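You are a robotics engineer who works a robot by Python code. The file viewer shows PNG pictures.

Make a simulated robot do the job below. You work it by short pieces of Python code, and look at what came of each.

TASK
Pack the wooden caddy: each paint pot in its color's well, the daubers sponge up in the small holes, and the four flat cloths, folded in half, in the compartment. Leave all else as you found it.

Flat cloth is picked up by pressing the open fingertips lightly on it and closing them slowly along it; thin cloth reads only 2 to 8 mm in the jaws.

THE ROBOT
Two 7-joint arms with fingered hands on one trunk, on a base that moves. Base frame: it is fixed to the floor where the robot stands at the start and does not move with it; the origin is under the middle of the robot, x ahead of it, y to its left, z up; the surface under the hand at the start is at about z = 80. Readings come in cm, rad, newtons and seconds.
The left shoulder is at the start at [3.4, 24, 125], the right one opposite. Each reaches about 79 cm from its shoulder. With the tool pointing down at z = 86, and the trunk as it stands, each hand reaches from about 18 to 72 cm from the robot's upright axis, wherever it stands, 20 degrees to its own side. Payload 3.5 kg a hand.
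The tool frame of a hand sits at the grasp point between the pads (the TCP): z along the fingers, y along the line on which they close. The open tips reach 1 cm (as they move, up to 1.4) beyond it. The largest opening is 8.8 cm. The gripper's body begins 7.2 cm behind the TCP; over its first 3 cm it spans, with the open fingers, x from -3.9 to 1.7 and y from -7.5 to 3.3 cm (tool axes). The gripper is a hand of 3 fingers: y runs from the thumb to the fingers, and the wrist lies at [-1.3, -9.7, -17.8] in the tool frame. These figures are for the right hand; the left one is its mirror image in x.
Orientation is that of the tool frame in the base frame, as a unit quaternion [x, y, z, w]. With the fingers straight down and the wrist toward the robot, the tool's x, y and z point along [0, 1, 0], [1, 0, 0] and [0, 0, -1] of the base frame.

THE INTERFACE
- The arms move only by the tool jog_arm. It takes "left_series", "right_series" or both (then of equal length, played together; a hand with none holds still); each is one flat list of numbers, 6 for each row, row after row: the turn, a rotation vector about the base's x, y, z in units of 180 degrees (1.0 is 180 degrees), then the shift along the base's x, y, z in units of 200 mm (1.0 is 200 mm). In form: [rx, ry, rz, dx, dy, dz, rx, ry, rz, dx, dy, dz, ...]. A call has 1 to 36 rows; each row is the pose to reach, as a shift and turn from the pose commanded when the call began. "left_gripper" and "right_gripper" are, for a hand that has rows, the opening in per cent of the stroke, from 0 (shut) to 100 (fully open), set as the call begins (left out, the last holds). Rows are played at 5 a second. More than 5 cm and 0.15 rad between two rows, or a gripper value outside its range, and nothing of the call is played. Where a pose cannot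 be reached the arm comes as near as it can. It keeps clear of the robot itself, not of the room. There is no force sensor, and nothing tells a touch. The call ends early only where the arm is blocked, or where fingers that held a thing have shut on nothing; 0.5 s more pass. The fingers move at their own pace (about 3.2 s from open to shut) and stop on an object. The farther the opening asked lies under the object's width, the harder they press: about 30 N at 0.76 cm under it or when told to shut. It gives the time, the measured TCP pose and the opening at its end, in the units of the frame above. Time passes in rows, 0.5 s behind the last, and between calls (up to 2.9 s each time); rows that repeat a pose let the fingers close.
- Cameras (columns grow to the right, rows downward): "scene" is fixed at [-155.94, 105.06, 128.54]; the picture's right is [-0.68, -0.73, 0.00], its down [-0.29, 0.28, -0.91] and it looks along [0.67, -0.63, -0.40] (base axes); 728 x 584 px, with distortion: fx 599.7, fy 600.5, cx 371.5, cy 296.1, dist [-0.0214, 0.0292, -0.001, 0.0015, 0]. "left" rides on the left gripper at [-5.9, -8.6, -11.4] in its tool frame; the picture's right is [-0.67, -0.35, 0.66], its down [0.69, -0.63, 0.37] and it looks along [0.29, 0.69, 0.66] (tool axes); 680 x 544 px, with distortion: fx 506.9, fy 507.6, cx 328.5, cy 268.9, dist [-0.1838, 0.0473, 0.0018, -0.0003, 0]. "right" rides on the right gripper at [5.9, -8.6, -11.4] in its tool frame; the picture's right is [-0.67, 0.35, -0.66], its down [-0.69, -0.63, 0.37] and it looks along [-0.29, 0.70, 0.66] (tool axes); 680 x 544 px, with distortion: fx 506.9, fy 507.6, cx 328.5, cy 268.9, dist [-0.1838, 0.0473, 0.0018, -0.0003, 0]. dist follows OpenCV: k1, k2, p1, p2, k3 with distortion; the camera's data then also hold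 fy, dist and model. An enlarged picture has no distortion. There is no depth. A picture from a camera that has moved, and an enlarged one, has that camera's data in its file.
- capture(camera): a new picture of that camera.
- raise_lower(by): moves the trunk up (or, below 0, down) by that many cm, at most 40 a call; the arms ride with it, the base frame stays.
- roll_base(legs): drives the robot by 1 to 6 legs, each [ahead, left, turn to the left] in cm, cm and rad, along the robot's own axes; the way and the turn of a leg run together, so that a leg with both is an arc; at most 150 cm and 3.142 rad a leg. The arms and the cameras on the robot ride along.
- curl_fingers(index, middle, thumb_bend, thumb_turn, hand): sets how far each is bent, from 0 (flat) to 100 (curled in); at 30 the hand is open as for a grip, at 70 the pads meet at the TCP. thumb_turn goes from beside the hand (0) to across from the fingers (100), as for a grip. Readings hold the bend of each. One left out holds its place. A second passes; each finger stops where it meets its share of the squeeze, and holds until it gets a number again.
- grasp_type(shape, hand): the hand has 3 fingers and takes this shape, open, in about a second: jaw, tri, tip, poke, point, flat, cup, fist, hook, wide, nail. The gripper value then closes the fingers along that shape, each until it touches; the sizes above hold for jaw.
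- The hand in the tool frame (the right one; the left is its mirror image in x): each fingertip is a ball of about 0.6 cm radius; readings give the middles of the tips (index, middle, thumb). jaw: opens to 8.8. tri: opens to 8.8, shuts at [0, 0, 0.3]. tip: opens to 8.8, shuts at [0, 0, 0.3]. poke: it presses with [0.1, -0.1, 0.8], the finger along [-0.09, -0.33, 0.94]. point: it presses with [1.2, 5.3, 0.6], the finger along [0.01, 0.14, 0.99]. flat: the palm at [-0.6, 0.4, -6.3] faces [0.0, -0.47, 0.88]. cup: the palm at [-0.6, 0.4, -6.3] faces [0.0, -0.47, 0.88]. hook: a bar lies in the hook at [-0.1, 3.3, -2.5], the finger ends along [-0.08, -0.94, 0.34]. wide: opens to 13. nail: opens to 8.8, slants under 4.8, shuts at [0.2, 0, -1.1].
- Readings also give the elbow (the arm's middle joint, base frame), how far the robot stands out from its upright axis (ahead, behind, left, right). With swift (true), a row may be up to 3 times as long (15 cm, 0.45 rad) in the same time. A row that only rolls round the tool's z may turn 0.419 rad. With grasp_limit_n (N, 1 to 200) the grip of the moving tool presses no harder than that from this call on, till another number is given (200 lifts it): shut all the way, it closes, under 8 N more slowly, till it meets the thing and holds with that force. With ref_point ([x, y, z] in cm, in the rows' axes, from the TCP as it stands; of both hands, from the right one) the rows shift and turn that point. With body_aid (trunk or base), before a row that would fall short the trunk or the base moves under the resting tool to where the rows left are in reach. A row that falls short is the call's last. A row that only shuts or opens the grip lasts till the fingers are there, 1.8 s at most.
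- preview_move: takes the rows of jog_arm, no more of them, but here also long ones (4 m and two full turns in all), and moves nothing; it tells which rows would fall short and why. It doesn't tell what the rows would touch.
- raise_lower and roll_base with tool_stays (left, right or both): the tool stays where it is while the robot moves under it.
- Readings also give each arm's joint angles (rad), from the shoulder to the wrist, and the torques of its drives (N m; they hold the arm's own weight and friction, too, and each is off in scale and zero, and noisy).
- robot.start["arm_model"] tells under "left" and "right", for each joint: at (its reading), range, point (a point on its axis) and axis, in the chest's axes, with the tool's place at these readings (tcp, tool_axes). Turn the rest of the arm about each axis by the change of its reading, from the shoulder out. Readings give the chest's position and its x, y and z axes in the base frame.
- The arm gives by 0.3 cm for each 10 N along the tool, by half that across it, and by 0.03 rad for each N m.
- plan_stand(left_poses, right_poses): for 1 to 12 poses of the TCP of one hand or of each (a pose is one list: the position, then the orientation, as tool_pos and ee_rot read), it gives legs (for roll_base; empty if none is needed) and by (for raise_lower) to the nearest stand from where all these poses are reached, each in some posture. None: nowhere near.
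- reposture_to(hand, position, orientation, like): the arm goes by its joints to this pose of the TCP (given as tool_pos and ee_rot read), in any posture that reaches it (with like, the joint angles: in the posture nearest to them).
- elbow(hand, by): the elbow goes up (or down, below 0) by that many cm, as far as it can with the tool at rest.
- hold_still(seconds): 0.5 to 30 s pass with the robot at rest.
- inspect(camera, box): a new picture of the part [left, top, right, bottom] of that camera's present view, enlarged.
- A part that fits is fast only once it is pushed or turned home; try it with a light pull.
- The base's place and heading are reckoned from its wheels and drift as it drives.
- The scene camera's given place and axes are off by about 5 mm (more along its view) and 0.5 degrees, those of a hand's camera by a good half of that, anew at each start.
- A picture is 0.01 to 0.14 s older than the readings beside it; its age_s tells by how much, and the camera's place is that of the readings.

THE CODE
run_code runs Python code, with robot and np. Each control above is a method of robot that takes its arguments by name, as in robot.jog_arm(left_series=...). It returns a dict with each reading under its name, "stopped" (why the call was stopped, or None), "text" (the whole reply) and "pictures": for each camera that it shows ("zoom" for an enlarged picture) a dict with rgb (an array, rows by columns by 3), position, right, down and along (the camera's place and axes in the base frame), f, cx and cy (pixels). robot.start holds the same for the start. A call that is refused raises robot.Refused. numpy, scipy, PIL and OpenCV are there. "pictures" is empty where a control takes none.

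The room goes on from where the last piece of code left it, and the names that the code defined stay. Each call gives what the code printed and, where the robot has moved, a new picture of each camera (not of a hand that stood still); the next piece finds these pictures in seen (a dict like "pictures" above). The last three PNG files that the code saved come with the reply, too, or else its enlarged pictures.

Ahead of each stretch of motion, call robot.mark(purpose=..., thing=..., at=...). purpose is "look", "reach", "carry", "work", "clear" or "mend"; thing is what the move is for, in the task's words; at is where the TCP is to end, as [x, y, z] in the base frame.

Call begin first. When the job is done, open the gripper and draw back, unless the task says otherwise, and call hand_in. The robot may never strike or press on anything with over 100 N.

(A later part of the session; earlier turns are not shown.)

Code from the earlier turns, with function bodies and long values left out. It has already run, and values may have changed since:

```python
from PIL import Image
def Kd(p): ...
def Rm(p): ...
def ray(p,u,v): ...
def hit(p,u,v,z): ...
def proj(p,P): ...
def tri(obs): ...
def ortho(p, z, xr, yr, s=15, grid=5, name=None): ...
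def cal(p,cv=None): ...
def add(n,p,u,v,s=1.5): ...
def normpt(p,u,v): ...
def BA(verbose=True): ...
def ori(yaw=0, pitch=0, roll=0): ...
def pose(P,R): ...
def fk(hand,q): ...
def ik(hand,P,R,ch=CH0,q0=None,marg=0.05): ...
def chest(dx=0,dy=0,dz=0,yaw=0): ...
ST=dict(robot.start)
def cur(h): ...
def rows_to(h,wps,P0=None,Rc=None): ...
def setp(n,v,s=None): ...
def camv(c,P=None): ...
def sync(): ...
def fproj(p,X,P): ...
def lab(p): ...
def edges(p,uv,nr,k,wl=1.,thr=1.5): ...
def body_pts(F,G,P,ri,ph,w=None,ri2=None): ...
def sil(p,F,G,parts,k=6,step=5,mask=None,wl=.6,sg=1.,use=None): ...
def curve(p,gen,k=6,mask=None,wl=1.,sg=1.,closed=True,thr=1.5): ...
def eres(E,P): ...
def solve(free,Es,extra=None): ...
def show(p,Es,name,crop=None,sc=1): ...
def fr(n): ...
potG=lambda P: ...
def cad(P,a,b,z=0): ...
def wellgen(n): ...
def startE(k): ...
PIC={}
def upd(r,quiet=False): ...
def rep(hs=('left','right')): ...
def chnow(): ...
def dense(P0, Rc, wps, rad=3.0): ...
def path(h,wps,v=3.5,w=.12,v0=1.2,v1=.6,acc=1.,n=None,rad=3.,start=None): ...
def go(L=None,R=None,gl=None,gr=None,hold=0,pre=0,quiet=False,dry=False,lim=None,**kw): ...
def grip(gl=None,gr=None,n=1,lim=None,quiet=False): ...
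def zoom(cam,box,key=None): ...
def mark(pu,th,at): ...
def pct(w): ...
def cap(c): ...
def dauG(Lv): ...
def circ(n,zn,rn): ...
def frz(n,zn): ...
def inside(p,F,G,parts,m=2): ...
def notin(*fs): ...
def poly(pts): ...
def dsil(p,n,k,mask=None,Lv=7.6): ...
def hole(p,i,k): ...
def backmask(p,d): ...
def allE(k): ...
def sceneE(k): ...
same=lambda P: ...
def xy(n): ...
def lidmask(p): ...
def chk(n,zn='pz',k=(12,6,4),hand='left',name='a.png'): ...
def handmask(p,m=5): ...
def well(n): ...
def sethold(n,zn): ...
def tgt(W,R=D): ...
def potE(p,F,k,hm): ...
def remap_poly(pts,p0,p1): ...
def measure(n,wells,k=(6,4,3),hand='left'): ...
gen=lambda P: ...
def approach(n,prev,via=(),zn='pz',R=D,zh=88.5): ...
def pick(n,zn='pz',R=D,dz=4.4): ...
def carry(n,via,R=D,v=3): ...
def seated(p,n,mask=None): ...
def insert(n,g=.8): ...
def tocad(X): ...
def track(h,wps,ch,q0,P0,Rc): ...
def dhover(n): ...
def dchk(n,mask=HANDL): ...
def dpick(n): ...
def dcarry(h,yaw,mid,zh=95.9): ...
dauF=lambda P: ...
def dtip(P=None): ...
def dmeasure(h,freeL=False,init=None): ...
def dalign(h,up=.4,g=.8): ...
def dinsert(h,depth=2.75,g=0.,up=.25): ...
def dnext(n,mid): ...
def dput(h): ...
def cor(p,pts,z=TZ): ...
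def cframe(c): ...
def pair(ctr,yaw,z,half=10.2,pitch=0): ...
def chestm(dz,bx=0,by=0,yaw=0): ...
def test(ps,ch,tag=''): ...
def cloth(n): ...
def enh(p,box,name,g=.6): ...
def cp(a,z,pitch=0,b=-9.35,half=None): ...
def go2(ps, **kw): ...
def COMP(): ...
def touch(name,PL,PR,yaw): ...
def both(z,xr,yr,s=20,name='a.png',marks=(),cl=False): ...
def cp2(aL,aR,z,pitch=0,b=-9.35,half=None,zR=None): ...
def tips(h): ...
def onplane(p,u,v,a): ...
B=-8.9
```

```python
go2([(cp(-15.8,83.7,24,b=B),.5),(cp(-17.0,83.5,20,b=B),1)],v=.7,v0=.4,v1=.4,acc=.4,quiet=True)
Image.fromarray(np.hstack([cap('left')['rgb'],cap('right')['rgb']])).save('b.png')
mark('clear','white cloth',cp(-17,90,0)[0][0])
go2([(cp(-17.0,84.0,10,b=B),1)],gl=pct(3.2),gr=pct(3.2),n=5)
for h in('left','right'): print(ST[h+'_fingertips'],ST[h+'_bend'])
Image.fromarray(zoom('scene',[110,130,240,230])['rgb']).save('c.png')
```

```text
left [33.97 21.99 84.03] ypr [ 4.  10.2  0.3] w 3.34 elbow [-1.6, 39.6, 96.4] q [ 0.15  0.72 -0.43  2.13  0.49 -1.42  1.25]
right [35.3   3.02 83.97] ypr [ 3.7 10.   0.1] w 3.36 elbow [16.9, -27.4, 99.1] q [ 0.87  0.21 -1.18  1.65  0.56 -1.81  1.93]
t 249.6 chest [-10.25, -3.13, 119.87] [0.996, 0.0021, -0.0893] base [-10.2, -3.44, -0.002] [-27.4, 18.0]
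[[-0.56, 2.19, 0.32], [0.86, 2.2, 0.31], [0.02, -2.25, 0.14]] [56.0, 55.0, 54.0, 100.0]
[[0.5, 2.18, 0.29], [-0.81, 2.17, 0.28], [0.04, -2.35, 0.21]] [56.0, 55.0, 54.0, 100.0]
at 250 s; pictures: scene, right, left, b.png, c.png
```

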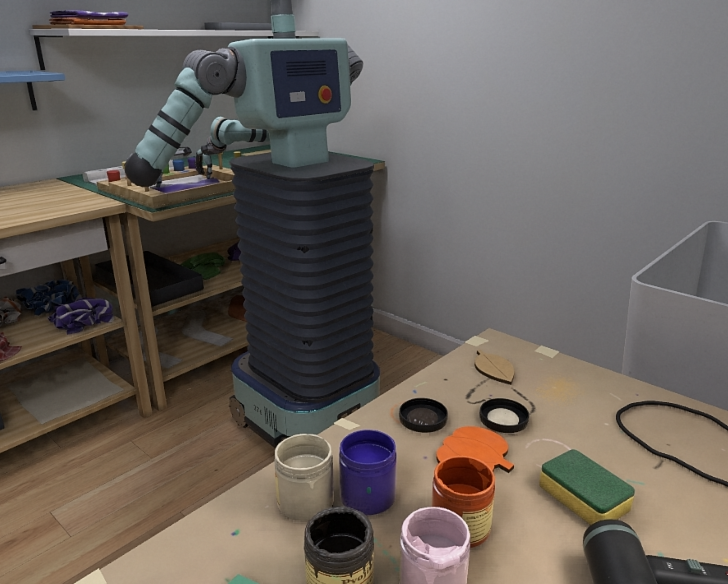

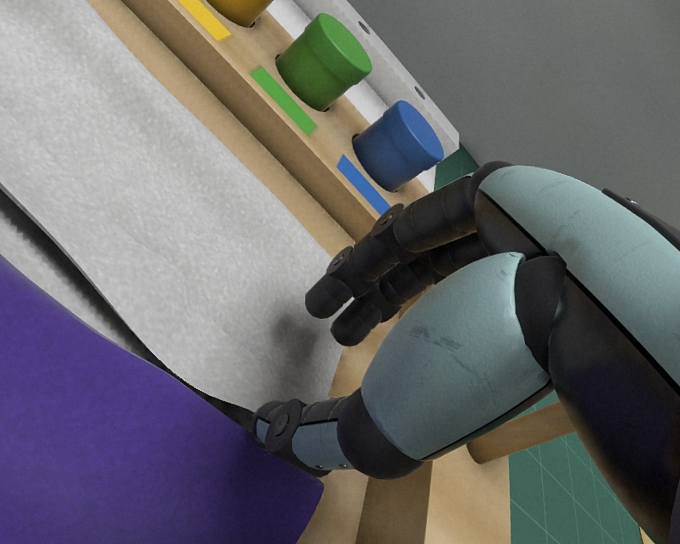

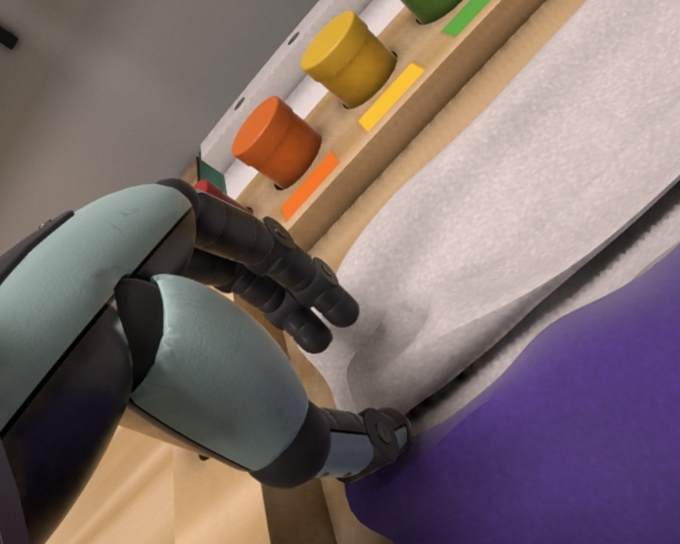

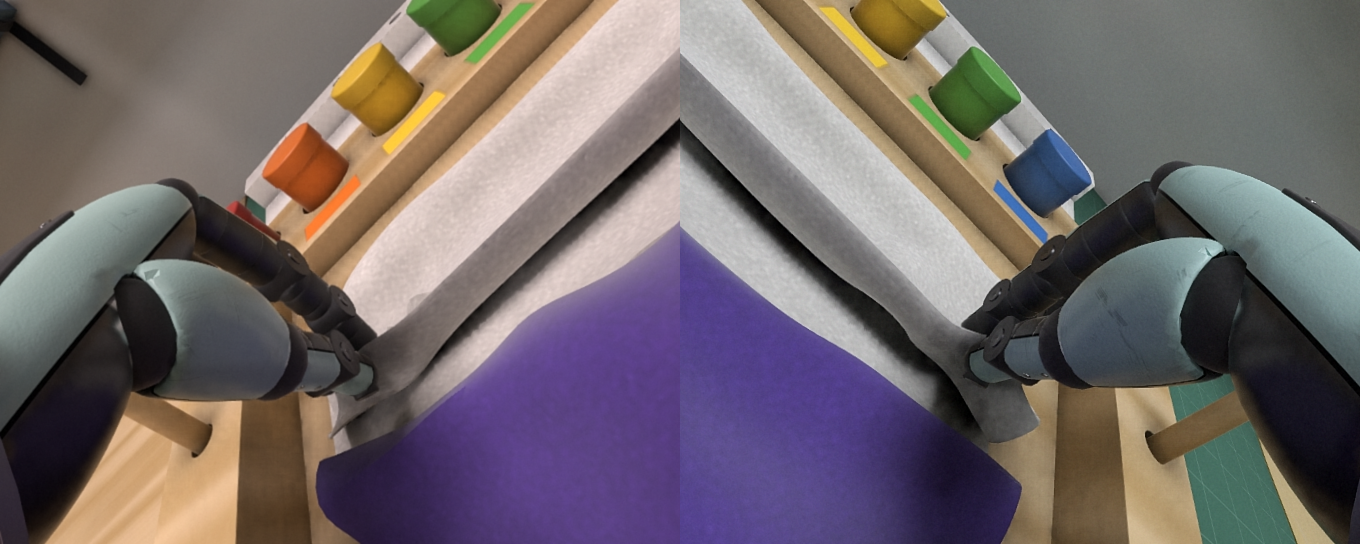

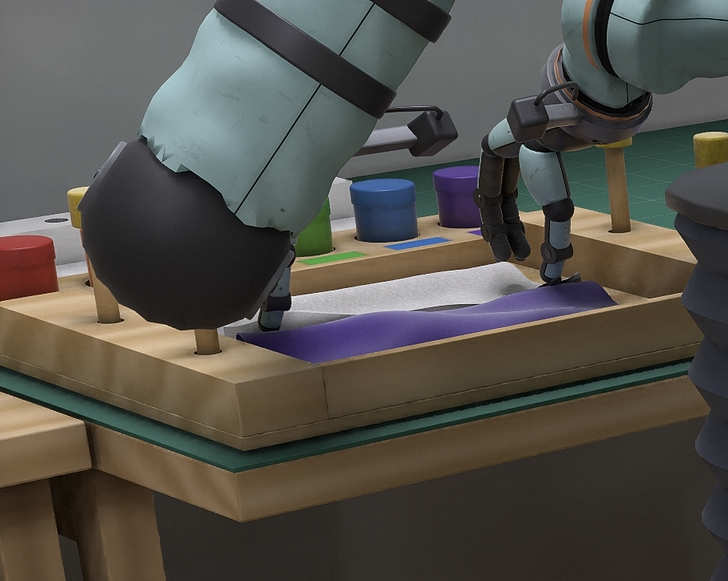

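```python
go2([(cp(-18.6,85.4,8,b=B),1),(cp(-20,89,0,b=B),2),(cp(-22,97.5,-10,b=B),1)],v=2,v0=.6,acc=.5)
Image.fromarray(zoom('scene',[110,130,260,230])['rgb']).save('c.png')
pl,pr=cap('left'),cap('right');both(81.4,(16,50),(-6,30),s=20,marks=[COMP()],cl=True)
```

```text
left [29.   21.53 97.47] ypr [  4.4 -10.1   0.1] w 3.34 elbow [7.3, 42.7, 103.5] q [ 0.49  0.91 -0.28  2.35  1.66 -2.35  1.82]
right [30.35  2.69 97.47] ypr [  4.4 -10.1  -0. ] w 3.35 elbow [22.2, -26.0, 106.5] q [ 1.14  0.23 -0.94  1.86  1.59 -2.48  2.31]
t 252.0 chest [-10.2, -3.12, 119.85] [0.996, 0.0021, -0.0898] base [-10.2, -3.44, -0.002] [-27.4, 18.0]
at 252 s; pictures: scene, right, left, c.png, a.png
```

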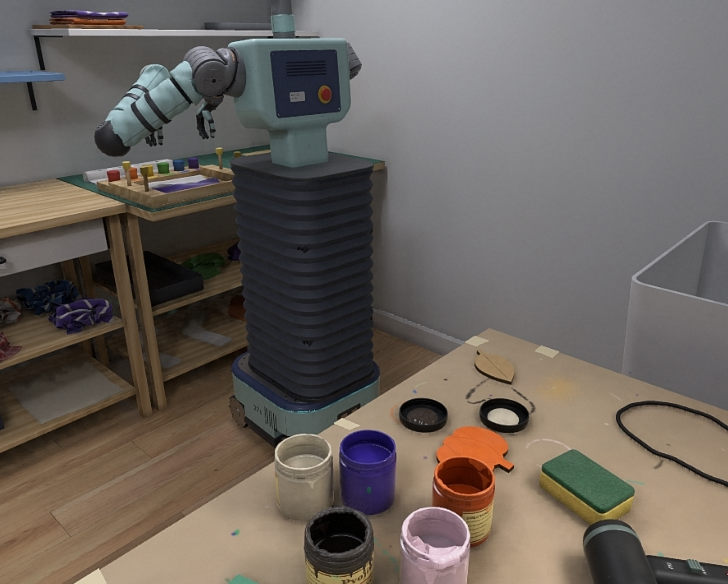

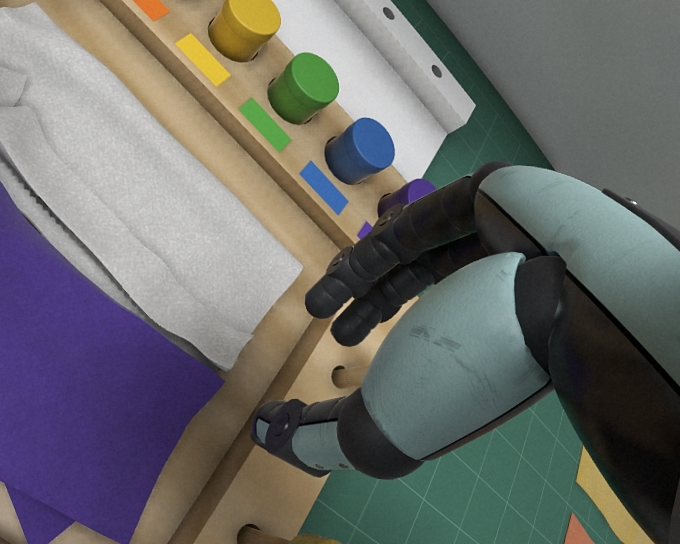

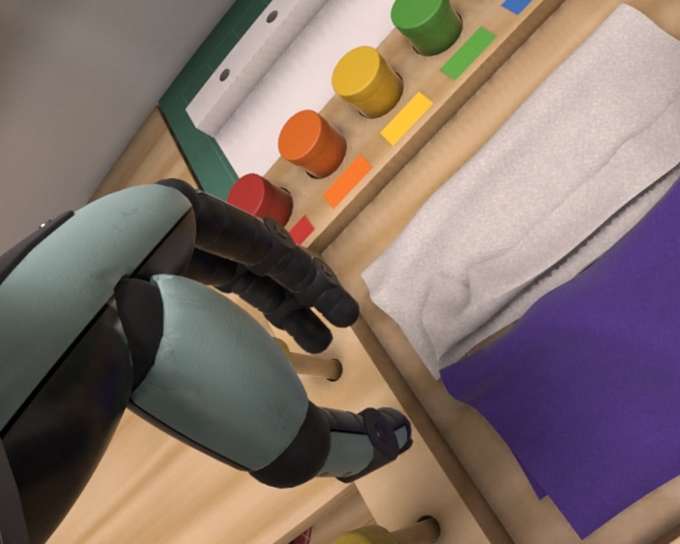

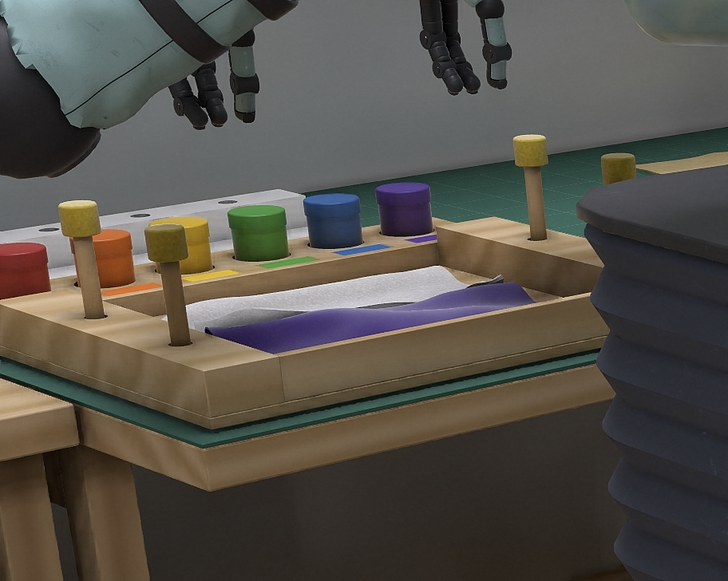

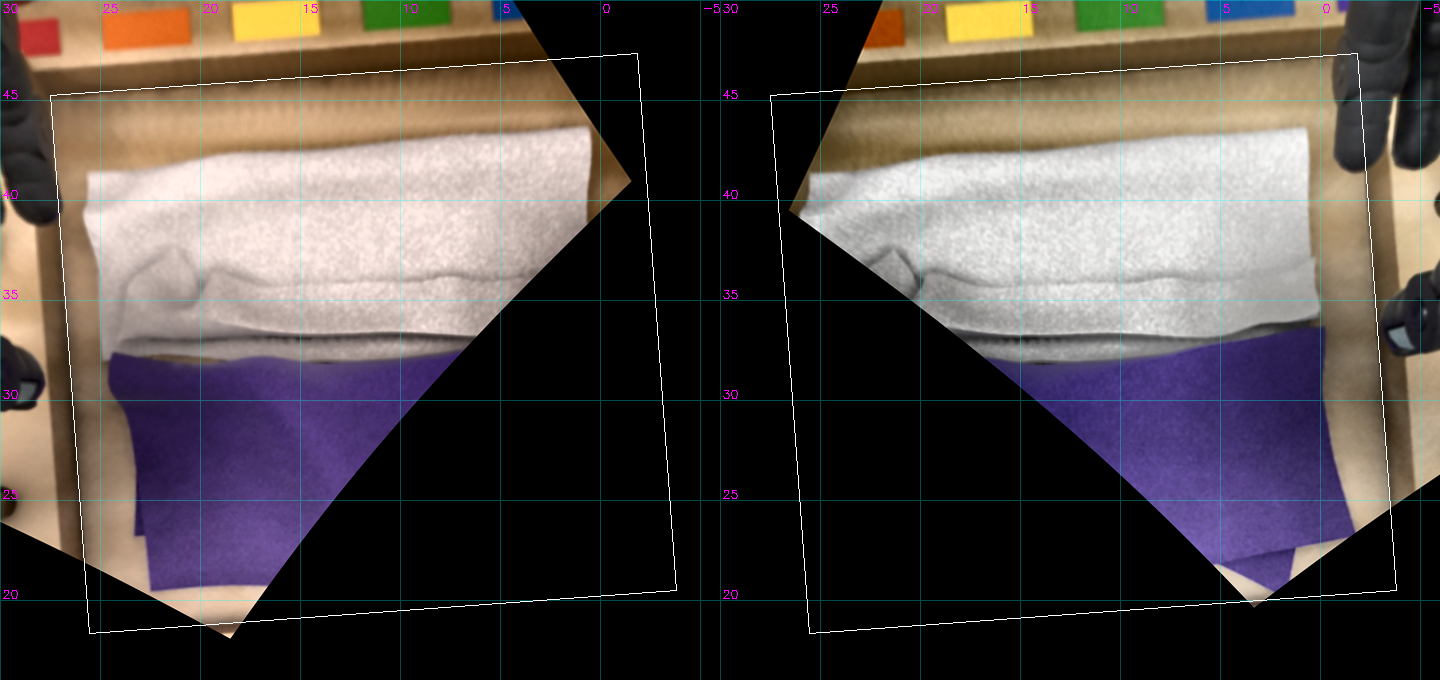

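```python
Rt=ori(4,12)
def at_tip(h,i,X,R): return np.array(X,float)-R.apply(ST[h+'_fingertips'][i])
P=at_tip('right',2,(25.6,-.3,85.0),Rt);print(P)
mark('mend','purple cloth',P-[0,0,3.4])
go(R=[(P+[0,1.5,5],ori(4,5),2),(P,Rt)],v=2.5,quiet=True);rep(['right'])
pr=cap('right');Image.fromarray(ortho(cal(pr),81.2,(16,38),(-8,16),s=32,grid=2)).save('a.png');print(tips('right'))
```

```text
[27.85228263 -0.18260273 85.69400347]
right [27.81 -0.24 85.72] ypr [ 4.  12.4  0.3] w 3.35 elbow [18.0, -31.1, 100.7] q [ 0.92  0.35 -1.4   2.01  0.72 -2.13  2.33]
t 253.8 chest [-10.22, -3.15, 119.79] [0.9959, 0.0021, -0.0902] base [-10.2, -3.44, -0.002] [-27.4, 18.0]
[array([29.96083394,  0.41168679, 85.9089913 ]), array([30.0409414 , -0.89593779, 85.90985807]), array([25.56289898, -0.35442575, 85.00891367])]
at 254 s; pictures: scene, right, a.png
```

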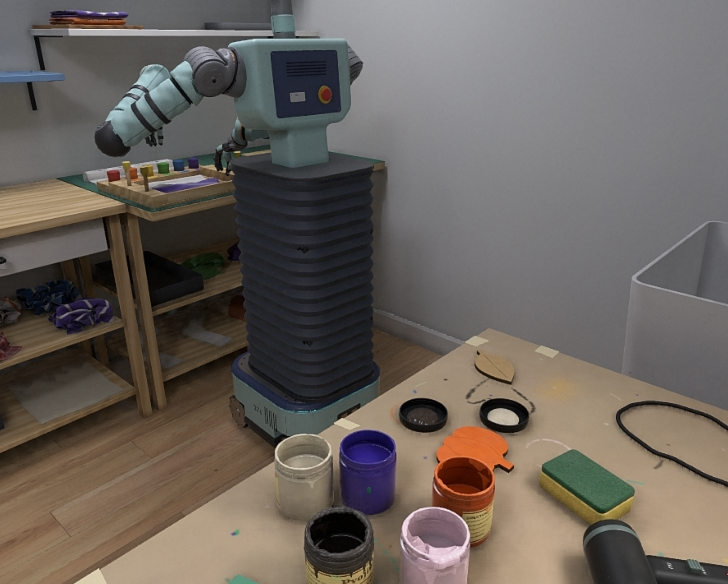

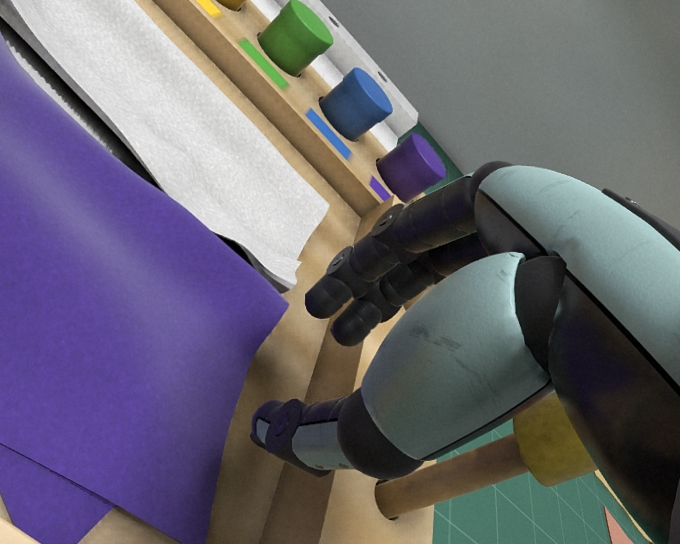

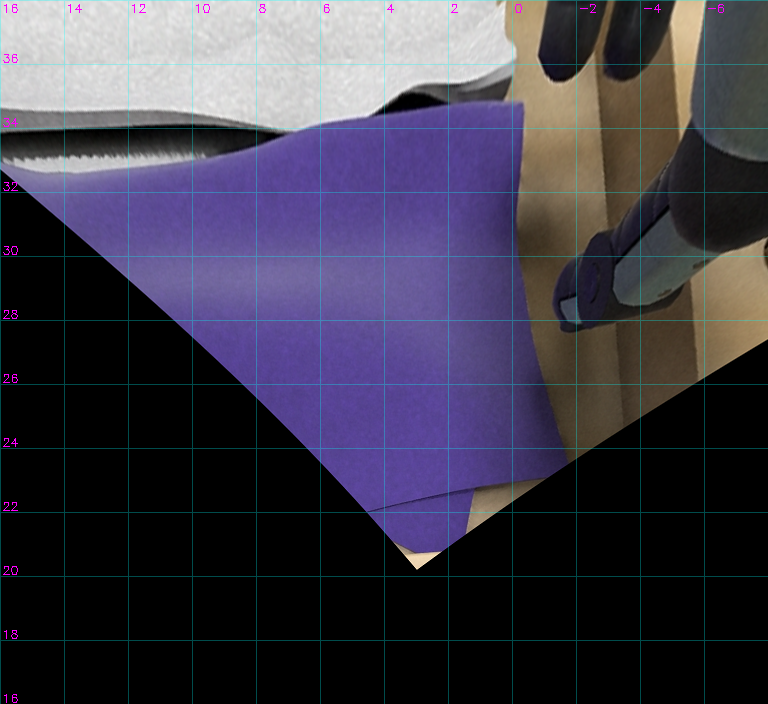

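```python
rep()
```

```text
left [29.01 21.52 97.45] ypr [  4.4 -10.1   0.1] w 3.34 elbow [7.3, 42.7, 103.4] q [ 0.49  0.91 -0.28  2.35  1.66 -2.35  1.82]
right [27.81 -0.24 85.72] ypr [ 4.  12.4  0.3] w 3.35 elbow [18.0, -31.1, 100.7] q [ 0.92  0.35 -1.4   2.01  0.72 -2.13  2.33]
t 253.8 chest [-10.22, -3.15, 119.79] [0.9959, 0.0021, -0.0902] base [-10.2, -3.44, -0.002] [-27.4, 18.0]
at 254 s; pictures: none, as the robot has not moved
```

```python
for c in ('left','right','scene'): cap(c)
Image.fromarray(np.hstack([PIC['left']['rgb'],PIC['right']['rgb']])).save('a.png')
both(81.3,(15,55),(-10,32),s=16,name='b.png',marks=[COMP()],cl=True)
z=zoom('scene',[110,130,260,230]);Image.fromarray(z['rgb']).save('c.png')
```

```text
at 254 s; pictures: a.png, b.png, c.png
```

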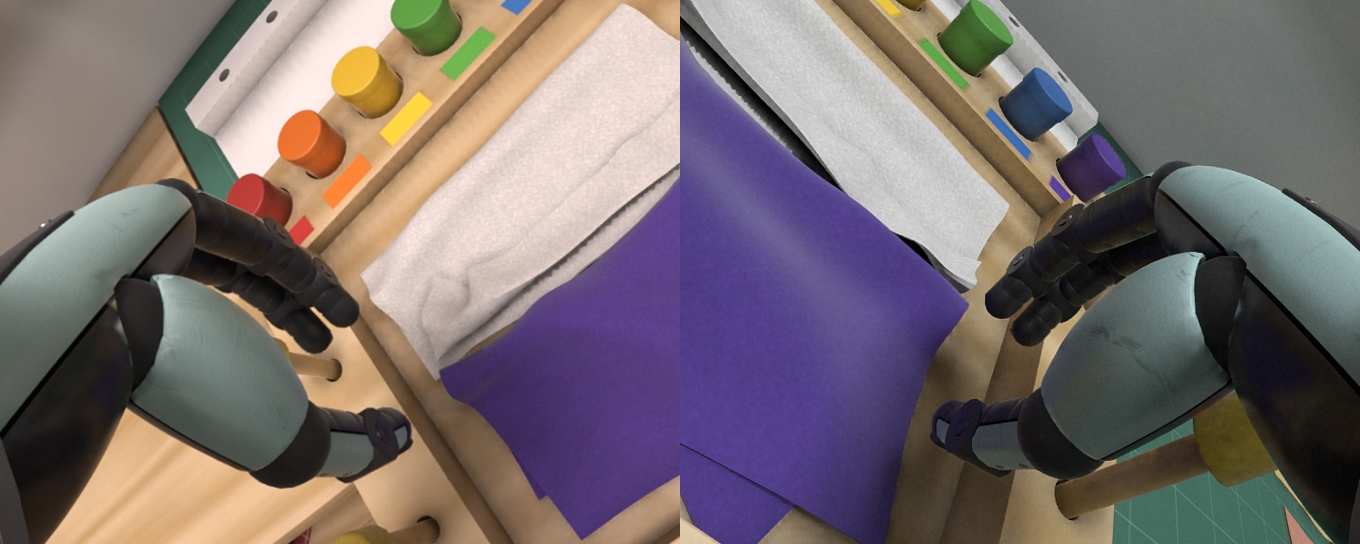

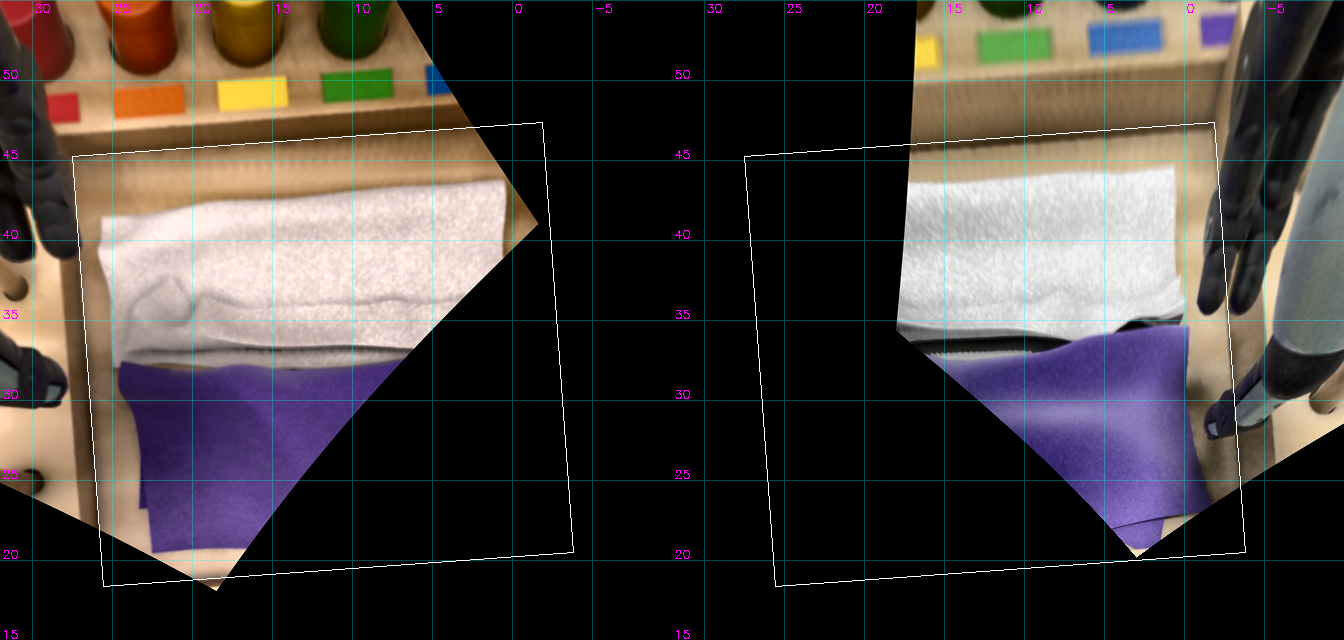

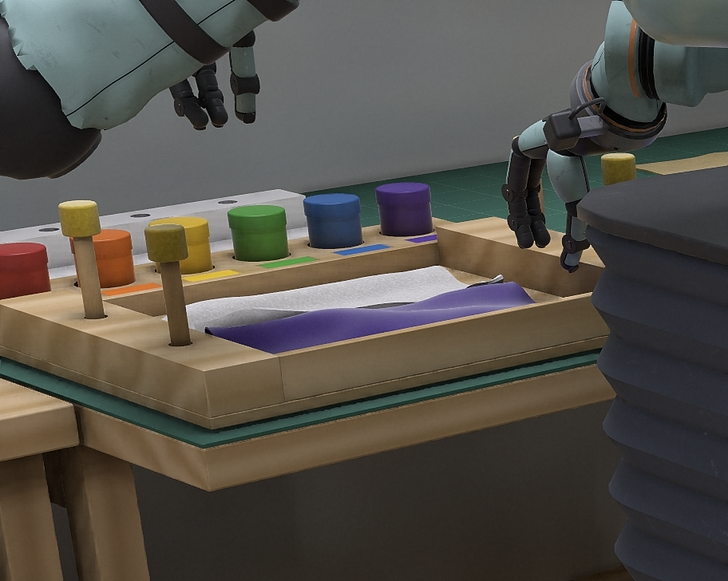

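```python
Rm_=ori(4,14,-7)
P1=at_tip('right',2,(25.5,-0.15,81.6),Rm_);print(P1,[ (P1+Rm_.apply(t)).round(2) for t in ST['right_fingertips']])
mark('mend','purple cloth',P1)
r=go(R=[(P1,Rm_)],v=1.2,v1=.2,acc=.35)
print(np.round(tips('right'),2))
both(81.3,(15,45),(-10,32),s=16,name='b.png',marks=[COMP()],cl=True)
```

```text
[ 2.77241462e+01 -8.61628395e-03  8.23754897e+01] [array([29.89,  0.6 , 82.56]), array([29.93, -0.69, 82.73]), array([25.5 , -0.15, 81.6 ])]
left [28.95 21.53 97.48] ypr [  4.4 -10.    0.1] w 3.34 elbow [7.3, 42.7, 103.5] q [ 0.49  0.91 -0.28  2.35  1.66 -2.35  1.82]
right [2.767e+01 3.000e-02 8.259e+01] ypr [ 4.2 13.7 -7.4] w 3.36 elbow [16.9, -28.6, 99.1] q [ 0.89  0.26 -1.44  1.86  0.69 -2.21  2.32]
t 254.9 chest [-10.32, -3.12, 119.81] [0.996, 0.0021, -0.0891] base [-10.2, -3.44, -0.002] [-27.4, 18.0]
[[29.83  0.65 82.77]
 [29.88 -0.65 82.94]
 [25.59 -0.22 81.86]]
at 255 s; pictures: scene, right, b.png
```

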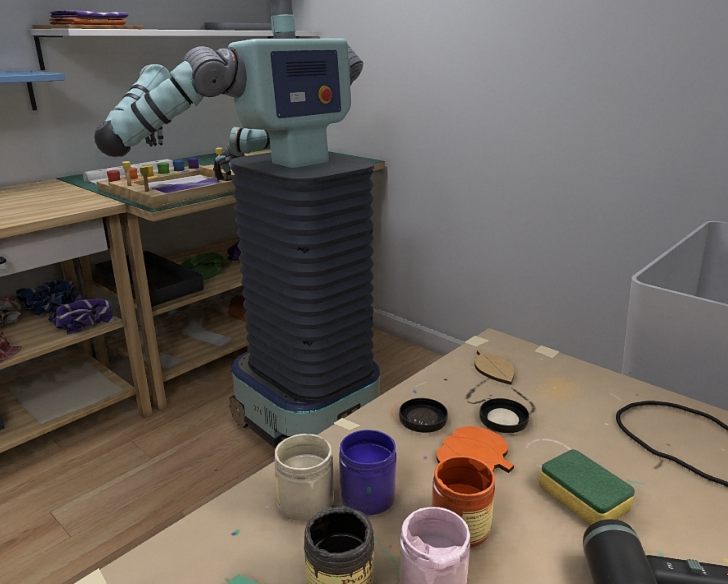

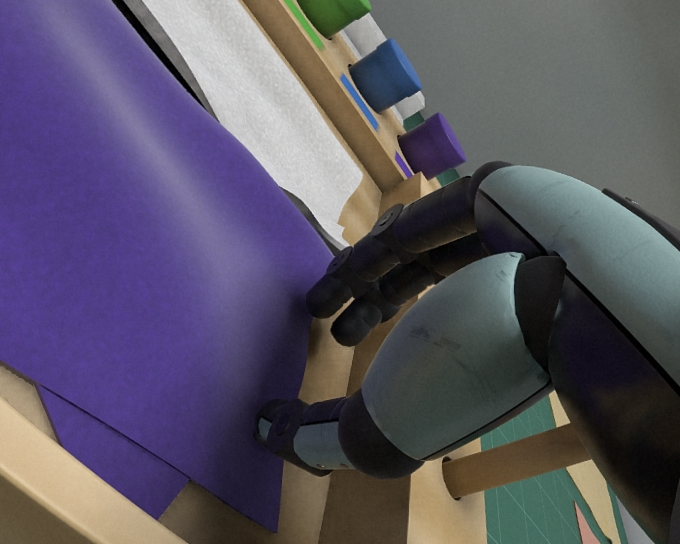

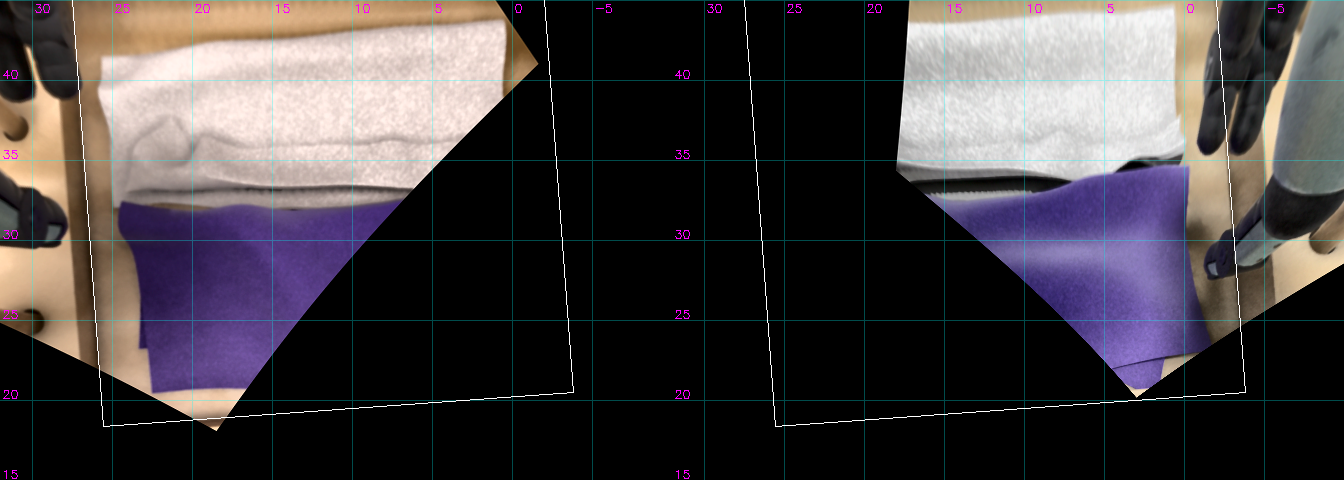

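```python
cap('right');cap('left')
p=PIC['right']
print(cor(p,[(37,383),(60,445),(190,480),(160,518),(277,532),(0,362),(283,470),(303,400),(310,330)],81.15))
both(81.2,(15,45),(-10,32),s=16,name='b.png',marks=[COMP()],cl=True)
```

```text
[[21.8  5.2]
 [21.2  4.1]
 [22.7  1.2]
 [21.5  1.4]
 [23.3 -1.9]
 [21.6  6. ]
 [25.  -1.4]
 [27.7 -1.2]
 [30.6 -0.4]]
at 255 s; pictures: b.png
```

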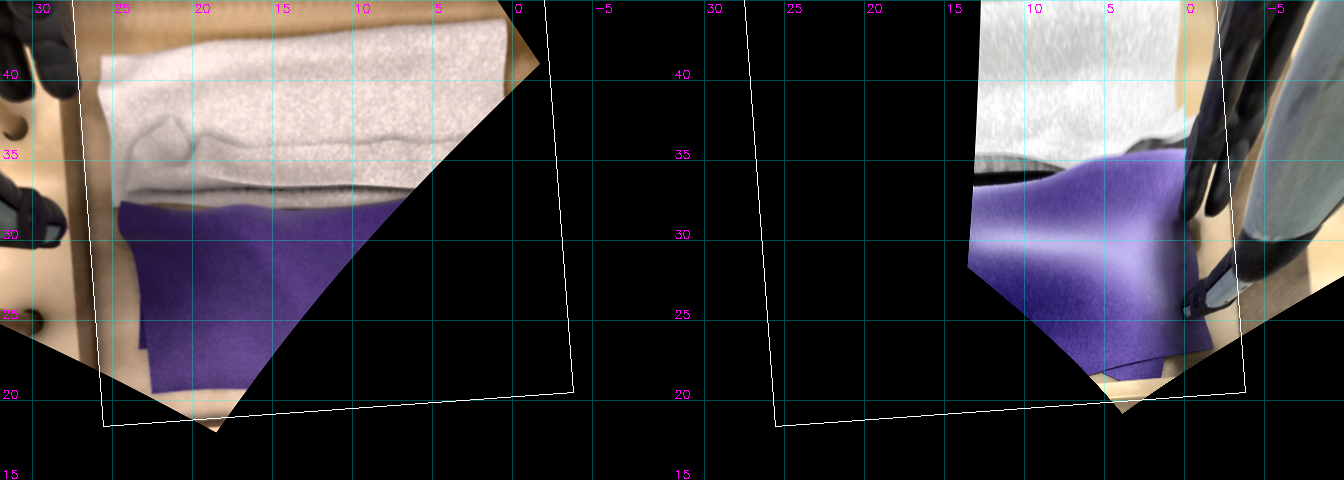

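```python
P,R=cur('right');P2=P+[-2.6,1.7,0.03]
mark('mend','purple cloth',P2)
r=go(R=[(P2,R)],v=.5,v0=.2,v1=.2,acc=.2)
print(np.round(tips('right'),2))
cap('right');cap('left')
both(81.2,(15,45),(-10,32),s=16,name='b.png',marks=[COMP()],cl=True)
```

```text
left [28.99 21.5  97.47] ypr [  4.4 -10.    0.1] w 3.34 elbow [7.3, 42.7, 103.4] q [ 0.49  0.91 -0.28  2.35  1.66 -2.35  1.82]
right [25.19  1.69 82.6 ] ypr [ 4.2 13.7 -7.4] w 3.38 elbow [15.4, -26.8, 97.7] q [ 0.84  0.18 -1.45  1.86  0.69 -2.31  2.37]
t 256.7 chest [-10.28, -3.15, 119.83] [0.996, 0.0021, -0.0894] base [-10.2, -3.44, -0.002] [-27.4, 18.0]
[[27.35  2.31 82.78]
 [27.4   1.01 82.95]
 [23.01  1.57 81.86]]
at 257 s; pictures: scene, right, b.png
```

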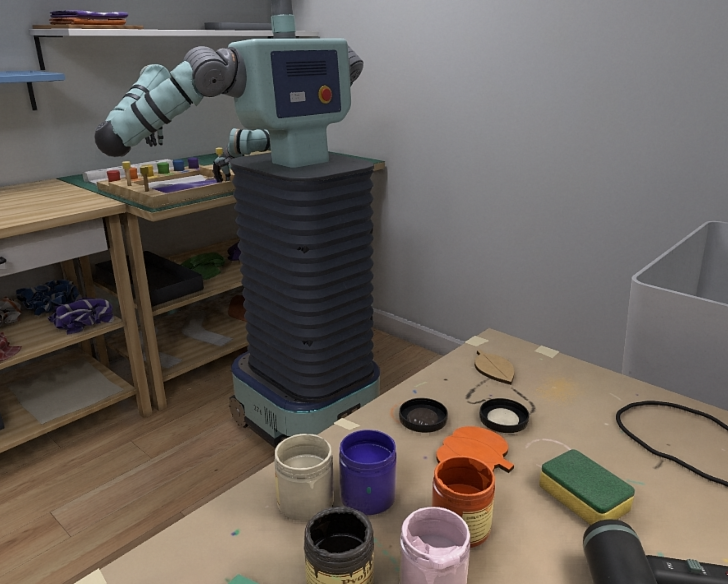

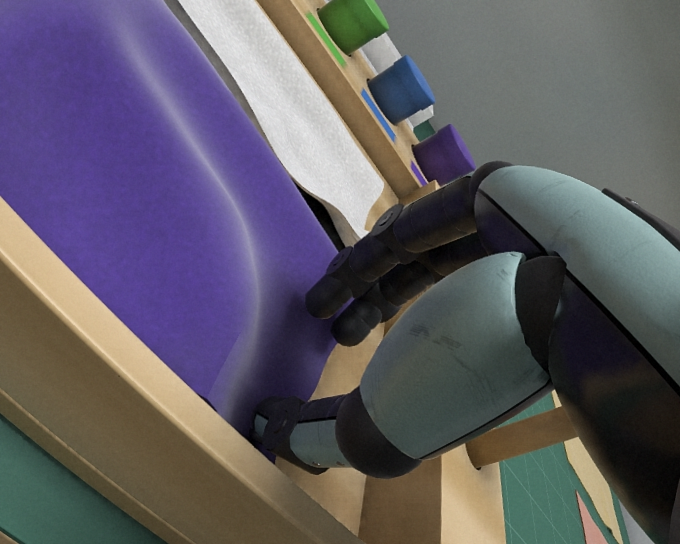

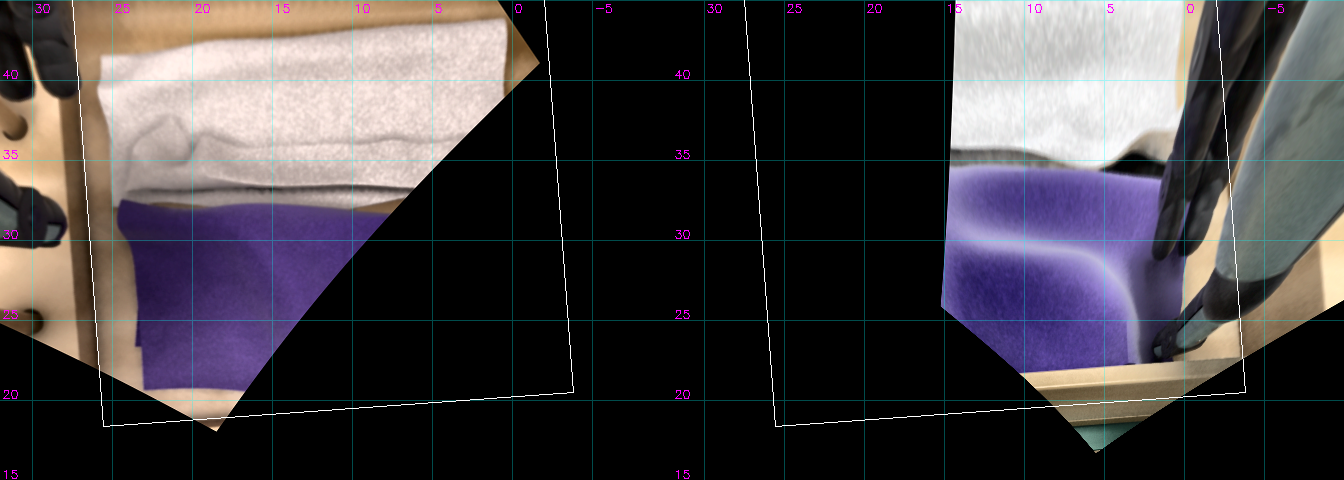

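```python
P,R=cur('right')
P3=np.array([27.8,2.2,92.])
mark('clear','purple cloth',P3)
r=go(R=[(P+[0.2,0,2.5],R,1.),(P3,ori(4.5,0))],v=2.2)
cap('right');cap('left')
both(81.2,(15,48),(-10,32),s=16,name='b.png',marks=[COMP()],cl=True)
```

```text
left [29.03 21.52 97.45] ypr [  4.4 -10.1   0.1] w 3.34 elbow [7.3, 42.7, 103.5] q [ 0.49  0.91 -0.28  2.35  1.66 -2.35  1.82]
right [27.76  2.19 91.81] ypr [4.3 0.3 0.4] w 3.16 elbow [17.7, -27.1, 100.0] q [ 0.9   0.21 -1.07  1.99  1.13 -2.42  2.24]
t 258.4 chest [-10.19, -3.12, 119.81] [0.9959, 0.0021, -0.0902] base [-10.2, -3.44, -0.002] [-27.4, 18.0]
at 258 s; pictures: scene, right, b.png
```

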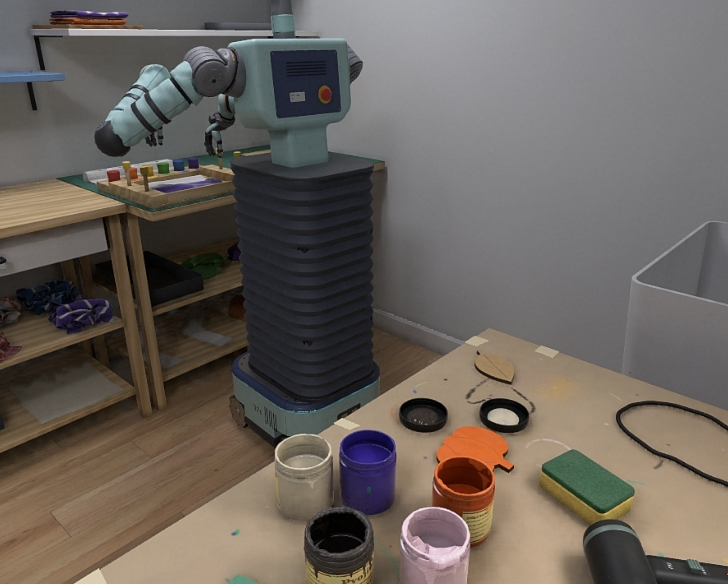

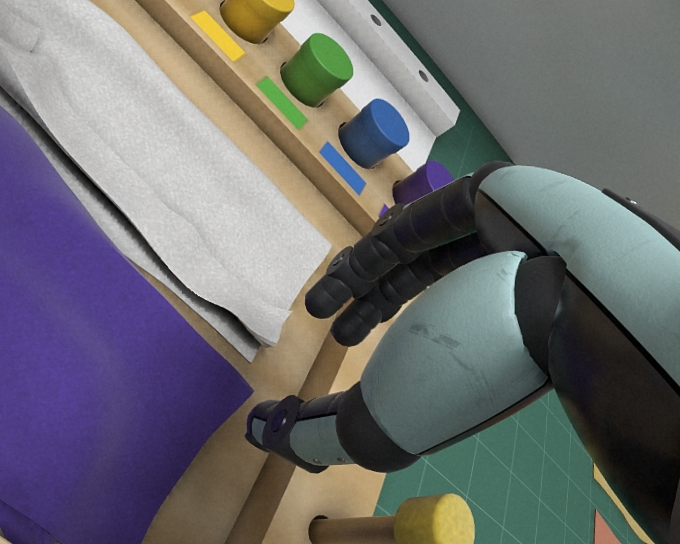

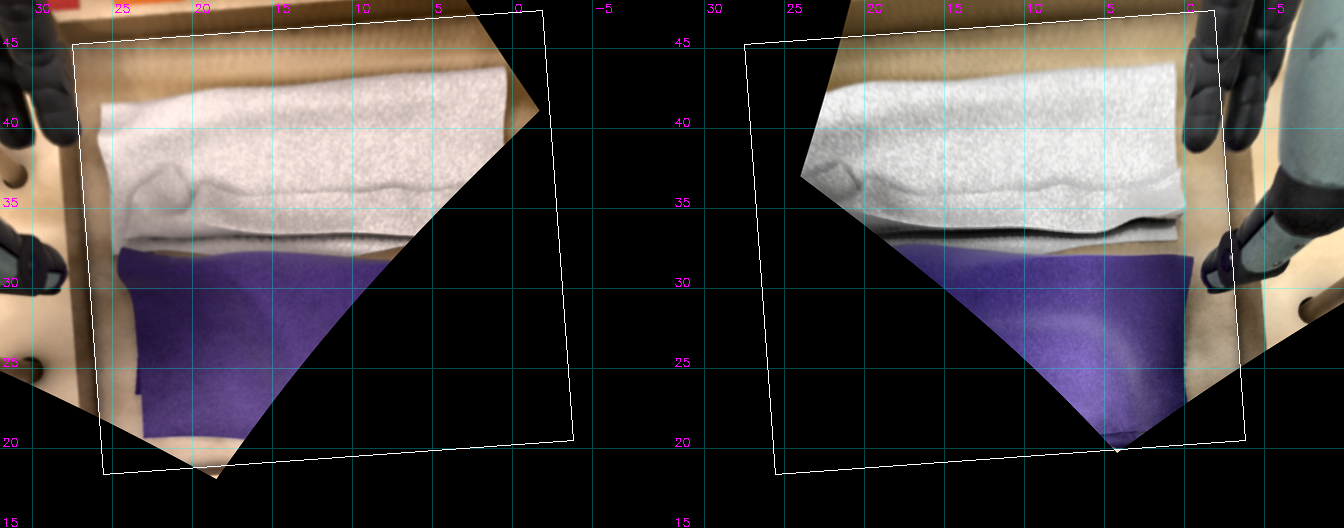

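```python
enh('right',[150,220,340,380],'a.png');enh('left',[350,220,560,400],'b.png');enh('right',[0,440,170,544],'c.png')
```

```text
at 258 s; pictures: a.png, b.png, c.png
```

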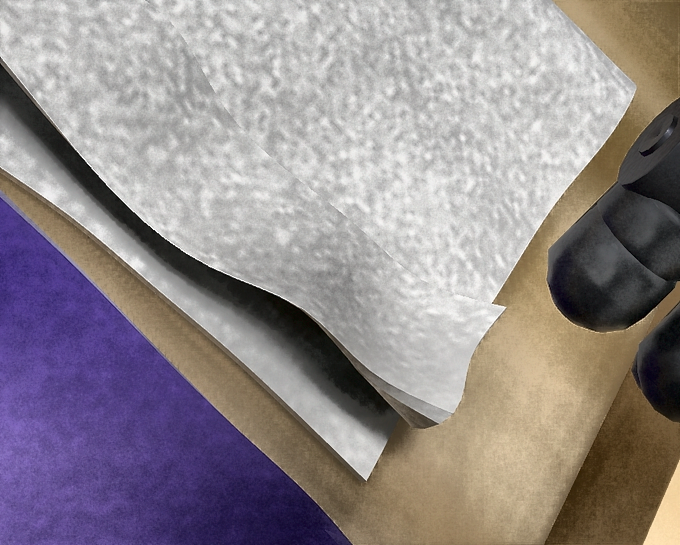

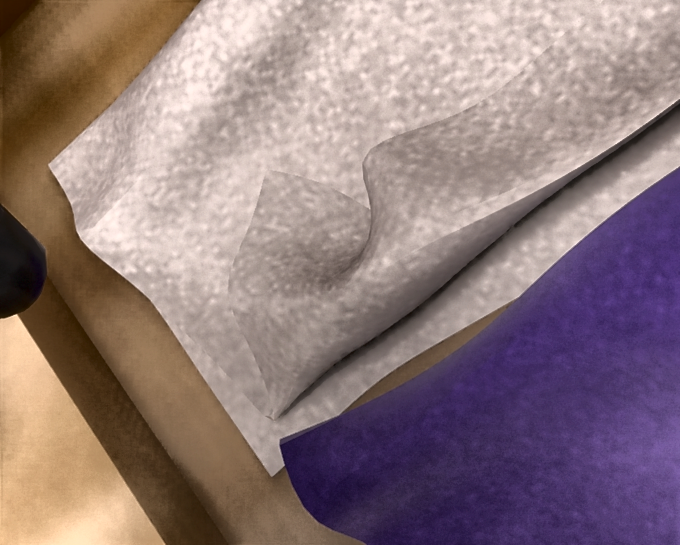

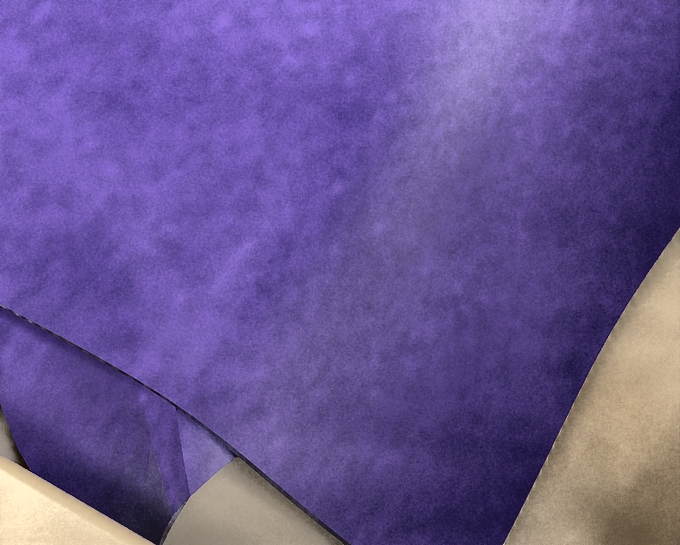

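```python
Rw=ori(5.4,0)
PL=np.array([41.25,22.3,84.3]);PR=np.array([43.05,3.3,84.3])
mark('mend','white cloth',PL)
r=go(L=[(PL+[-1.5,0,3.5],Rw,2.),(PL,Rw)],R=[(PR+[-2,0,3.],Rw,2.),(PR,Rw)],v=3)
for h in('left','right'):
    upd(robot.curl_fingers(index=69,middle=69,thumb_bend=50,hand=h),True);print(h,ST[h+'_fingertips'],np.round(tips(h),2))
cap('right');cap('left')
Image.fromarray(np.hstack([PIC['left']['rgb'],PIC['right']['rgb']])).save('a.png')
both(81.4,(28,50),(-6,30),s=18,name='b.png',marks=[COMP()]+[t[:2] for h in('left','right') for t in tips(h)],cl=True)
```

```text
left [41.16 22.29 84.26] ypr [ 5.2 -0.2 -0.2] w 3.34 elbow [6.5, 36.4, 96.9] q [ 0.42  0.62 -0.37  1.81  0.79 -1.58  1.13]
right [43.11  3.35 84.29] ypr [ 5.3 -0.4 -0.2] w 3.16 elbow [21.1, -24.7, 104.8] q [ 1.1   0.18 -1.13  1.27  0.84 -1.53  1.66]
t 260.3 chest [-10.16, -3.12, 119.87] [0.9959, 0.0021, -0.0901] base [-10.2, -3.44, -0.002] [-27.4, 18.0]
left [[-0.46, 0.73, 0.32], [0.95, 0.7, 0.35], [0.18, -2.86, 0.26]] [[41.93 21.91 83.97]
 [41.77 23.31 83.94]
 [38.29 22.22 84.04]]
right [[0.41, 0.73, 0.41], [-0.98, 0.68, 0.29], [-0.05, -2.83, 0.32]] [[43.77  3.81 83.87]
 [43.85  2.43 84.  ]
 [40.26  3.03 83.99]]
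at 262 s; pictures: scene, right, left, a.png, b.png
```

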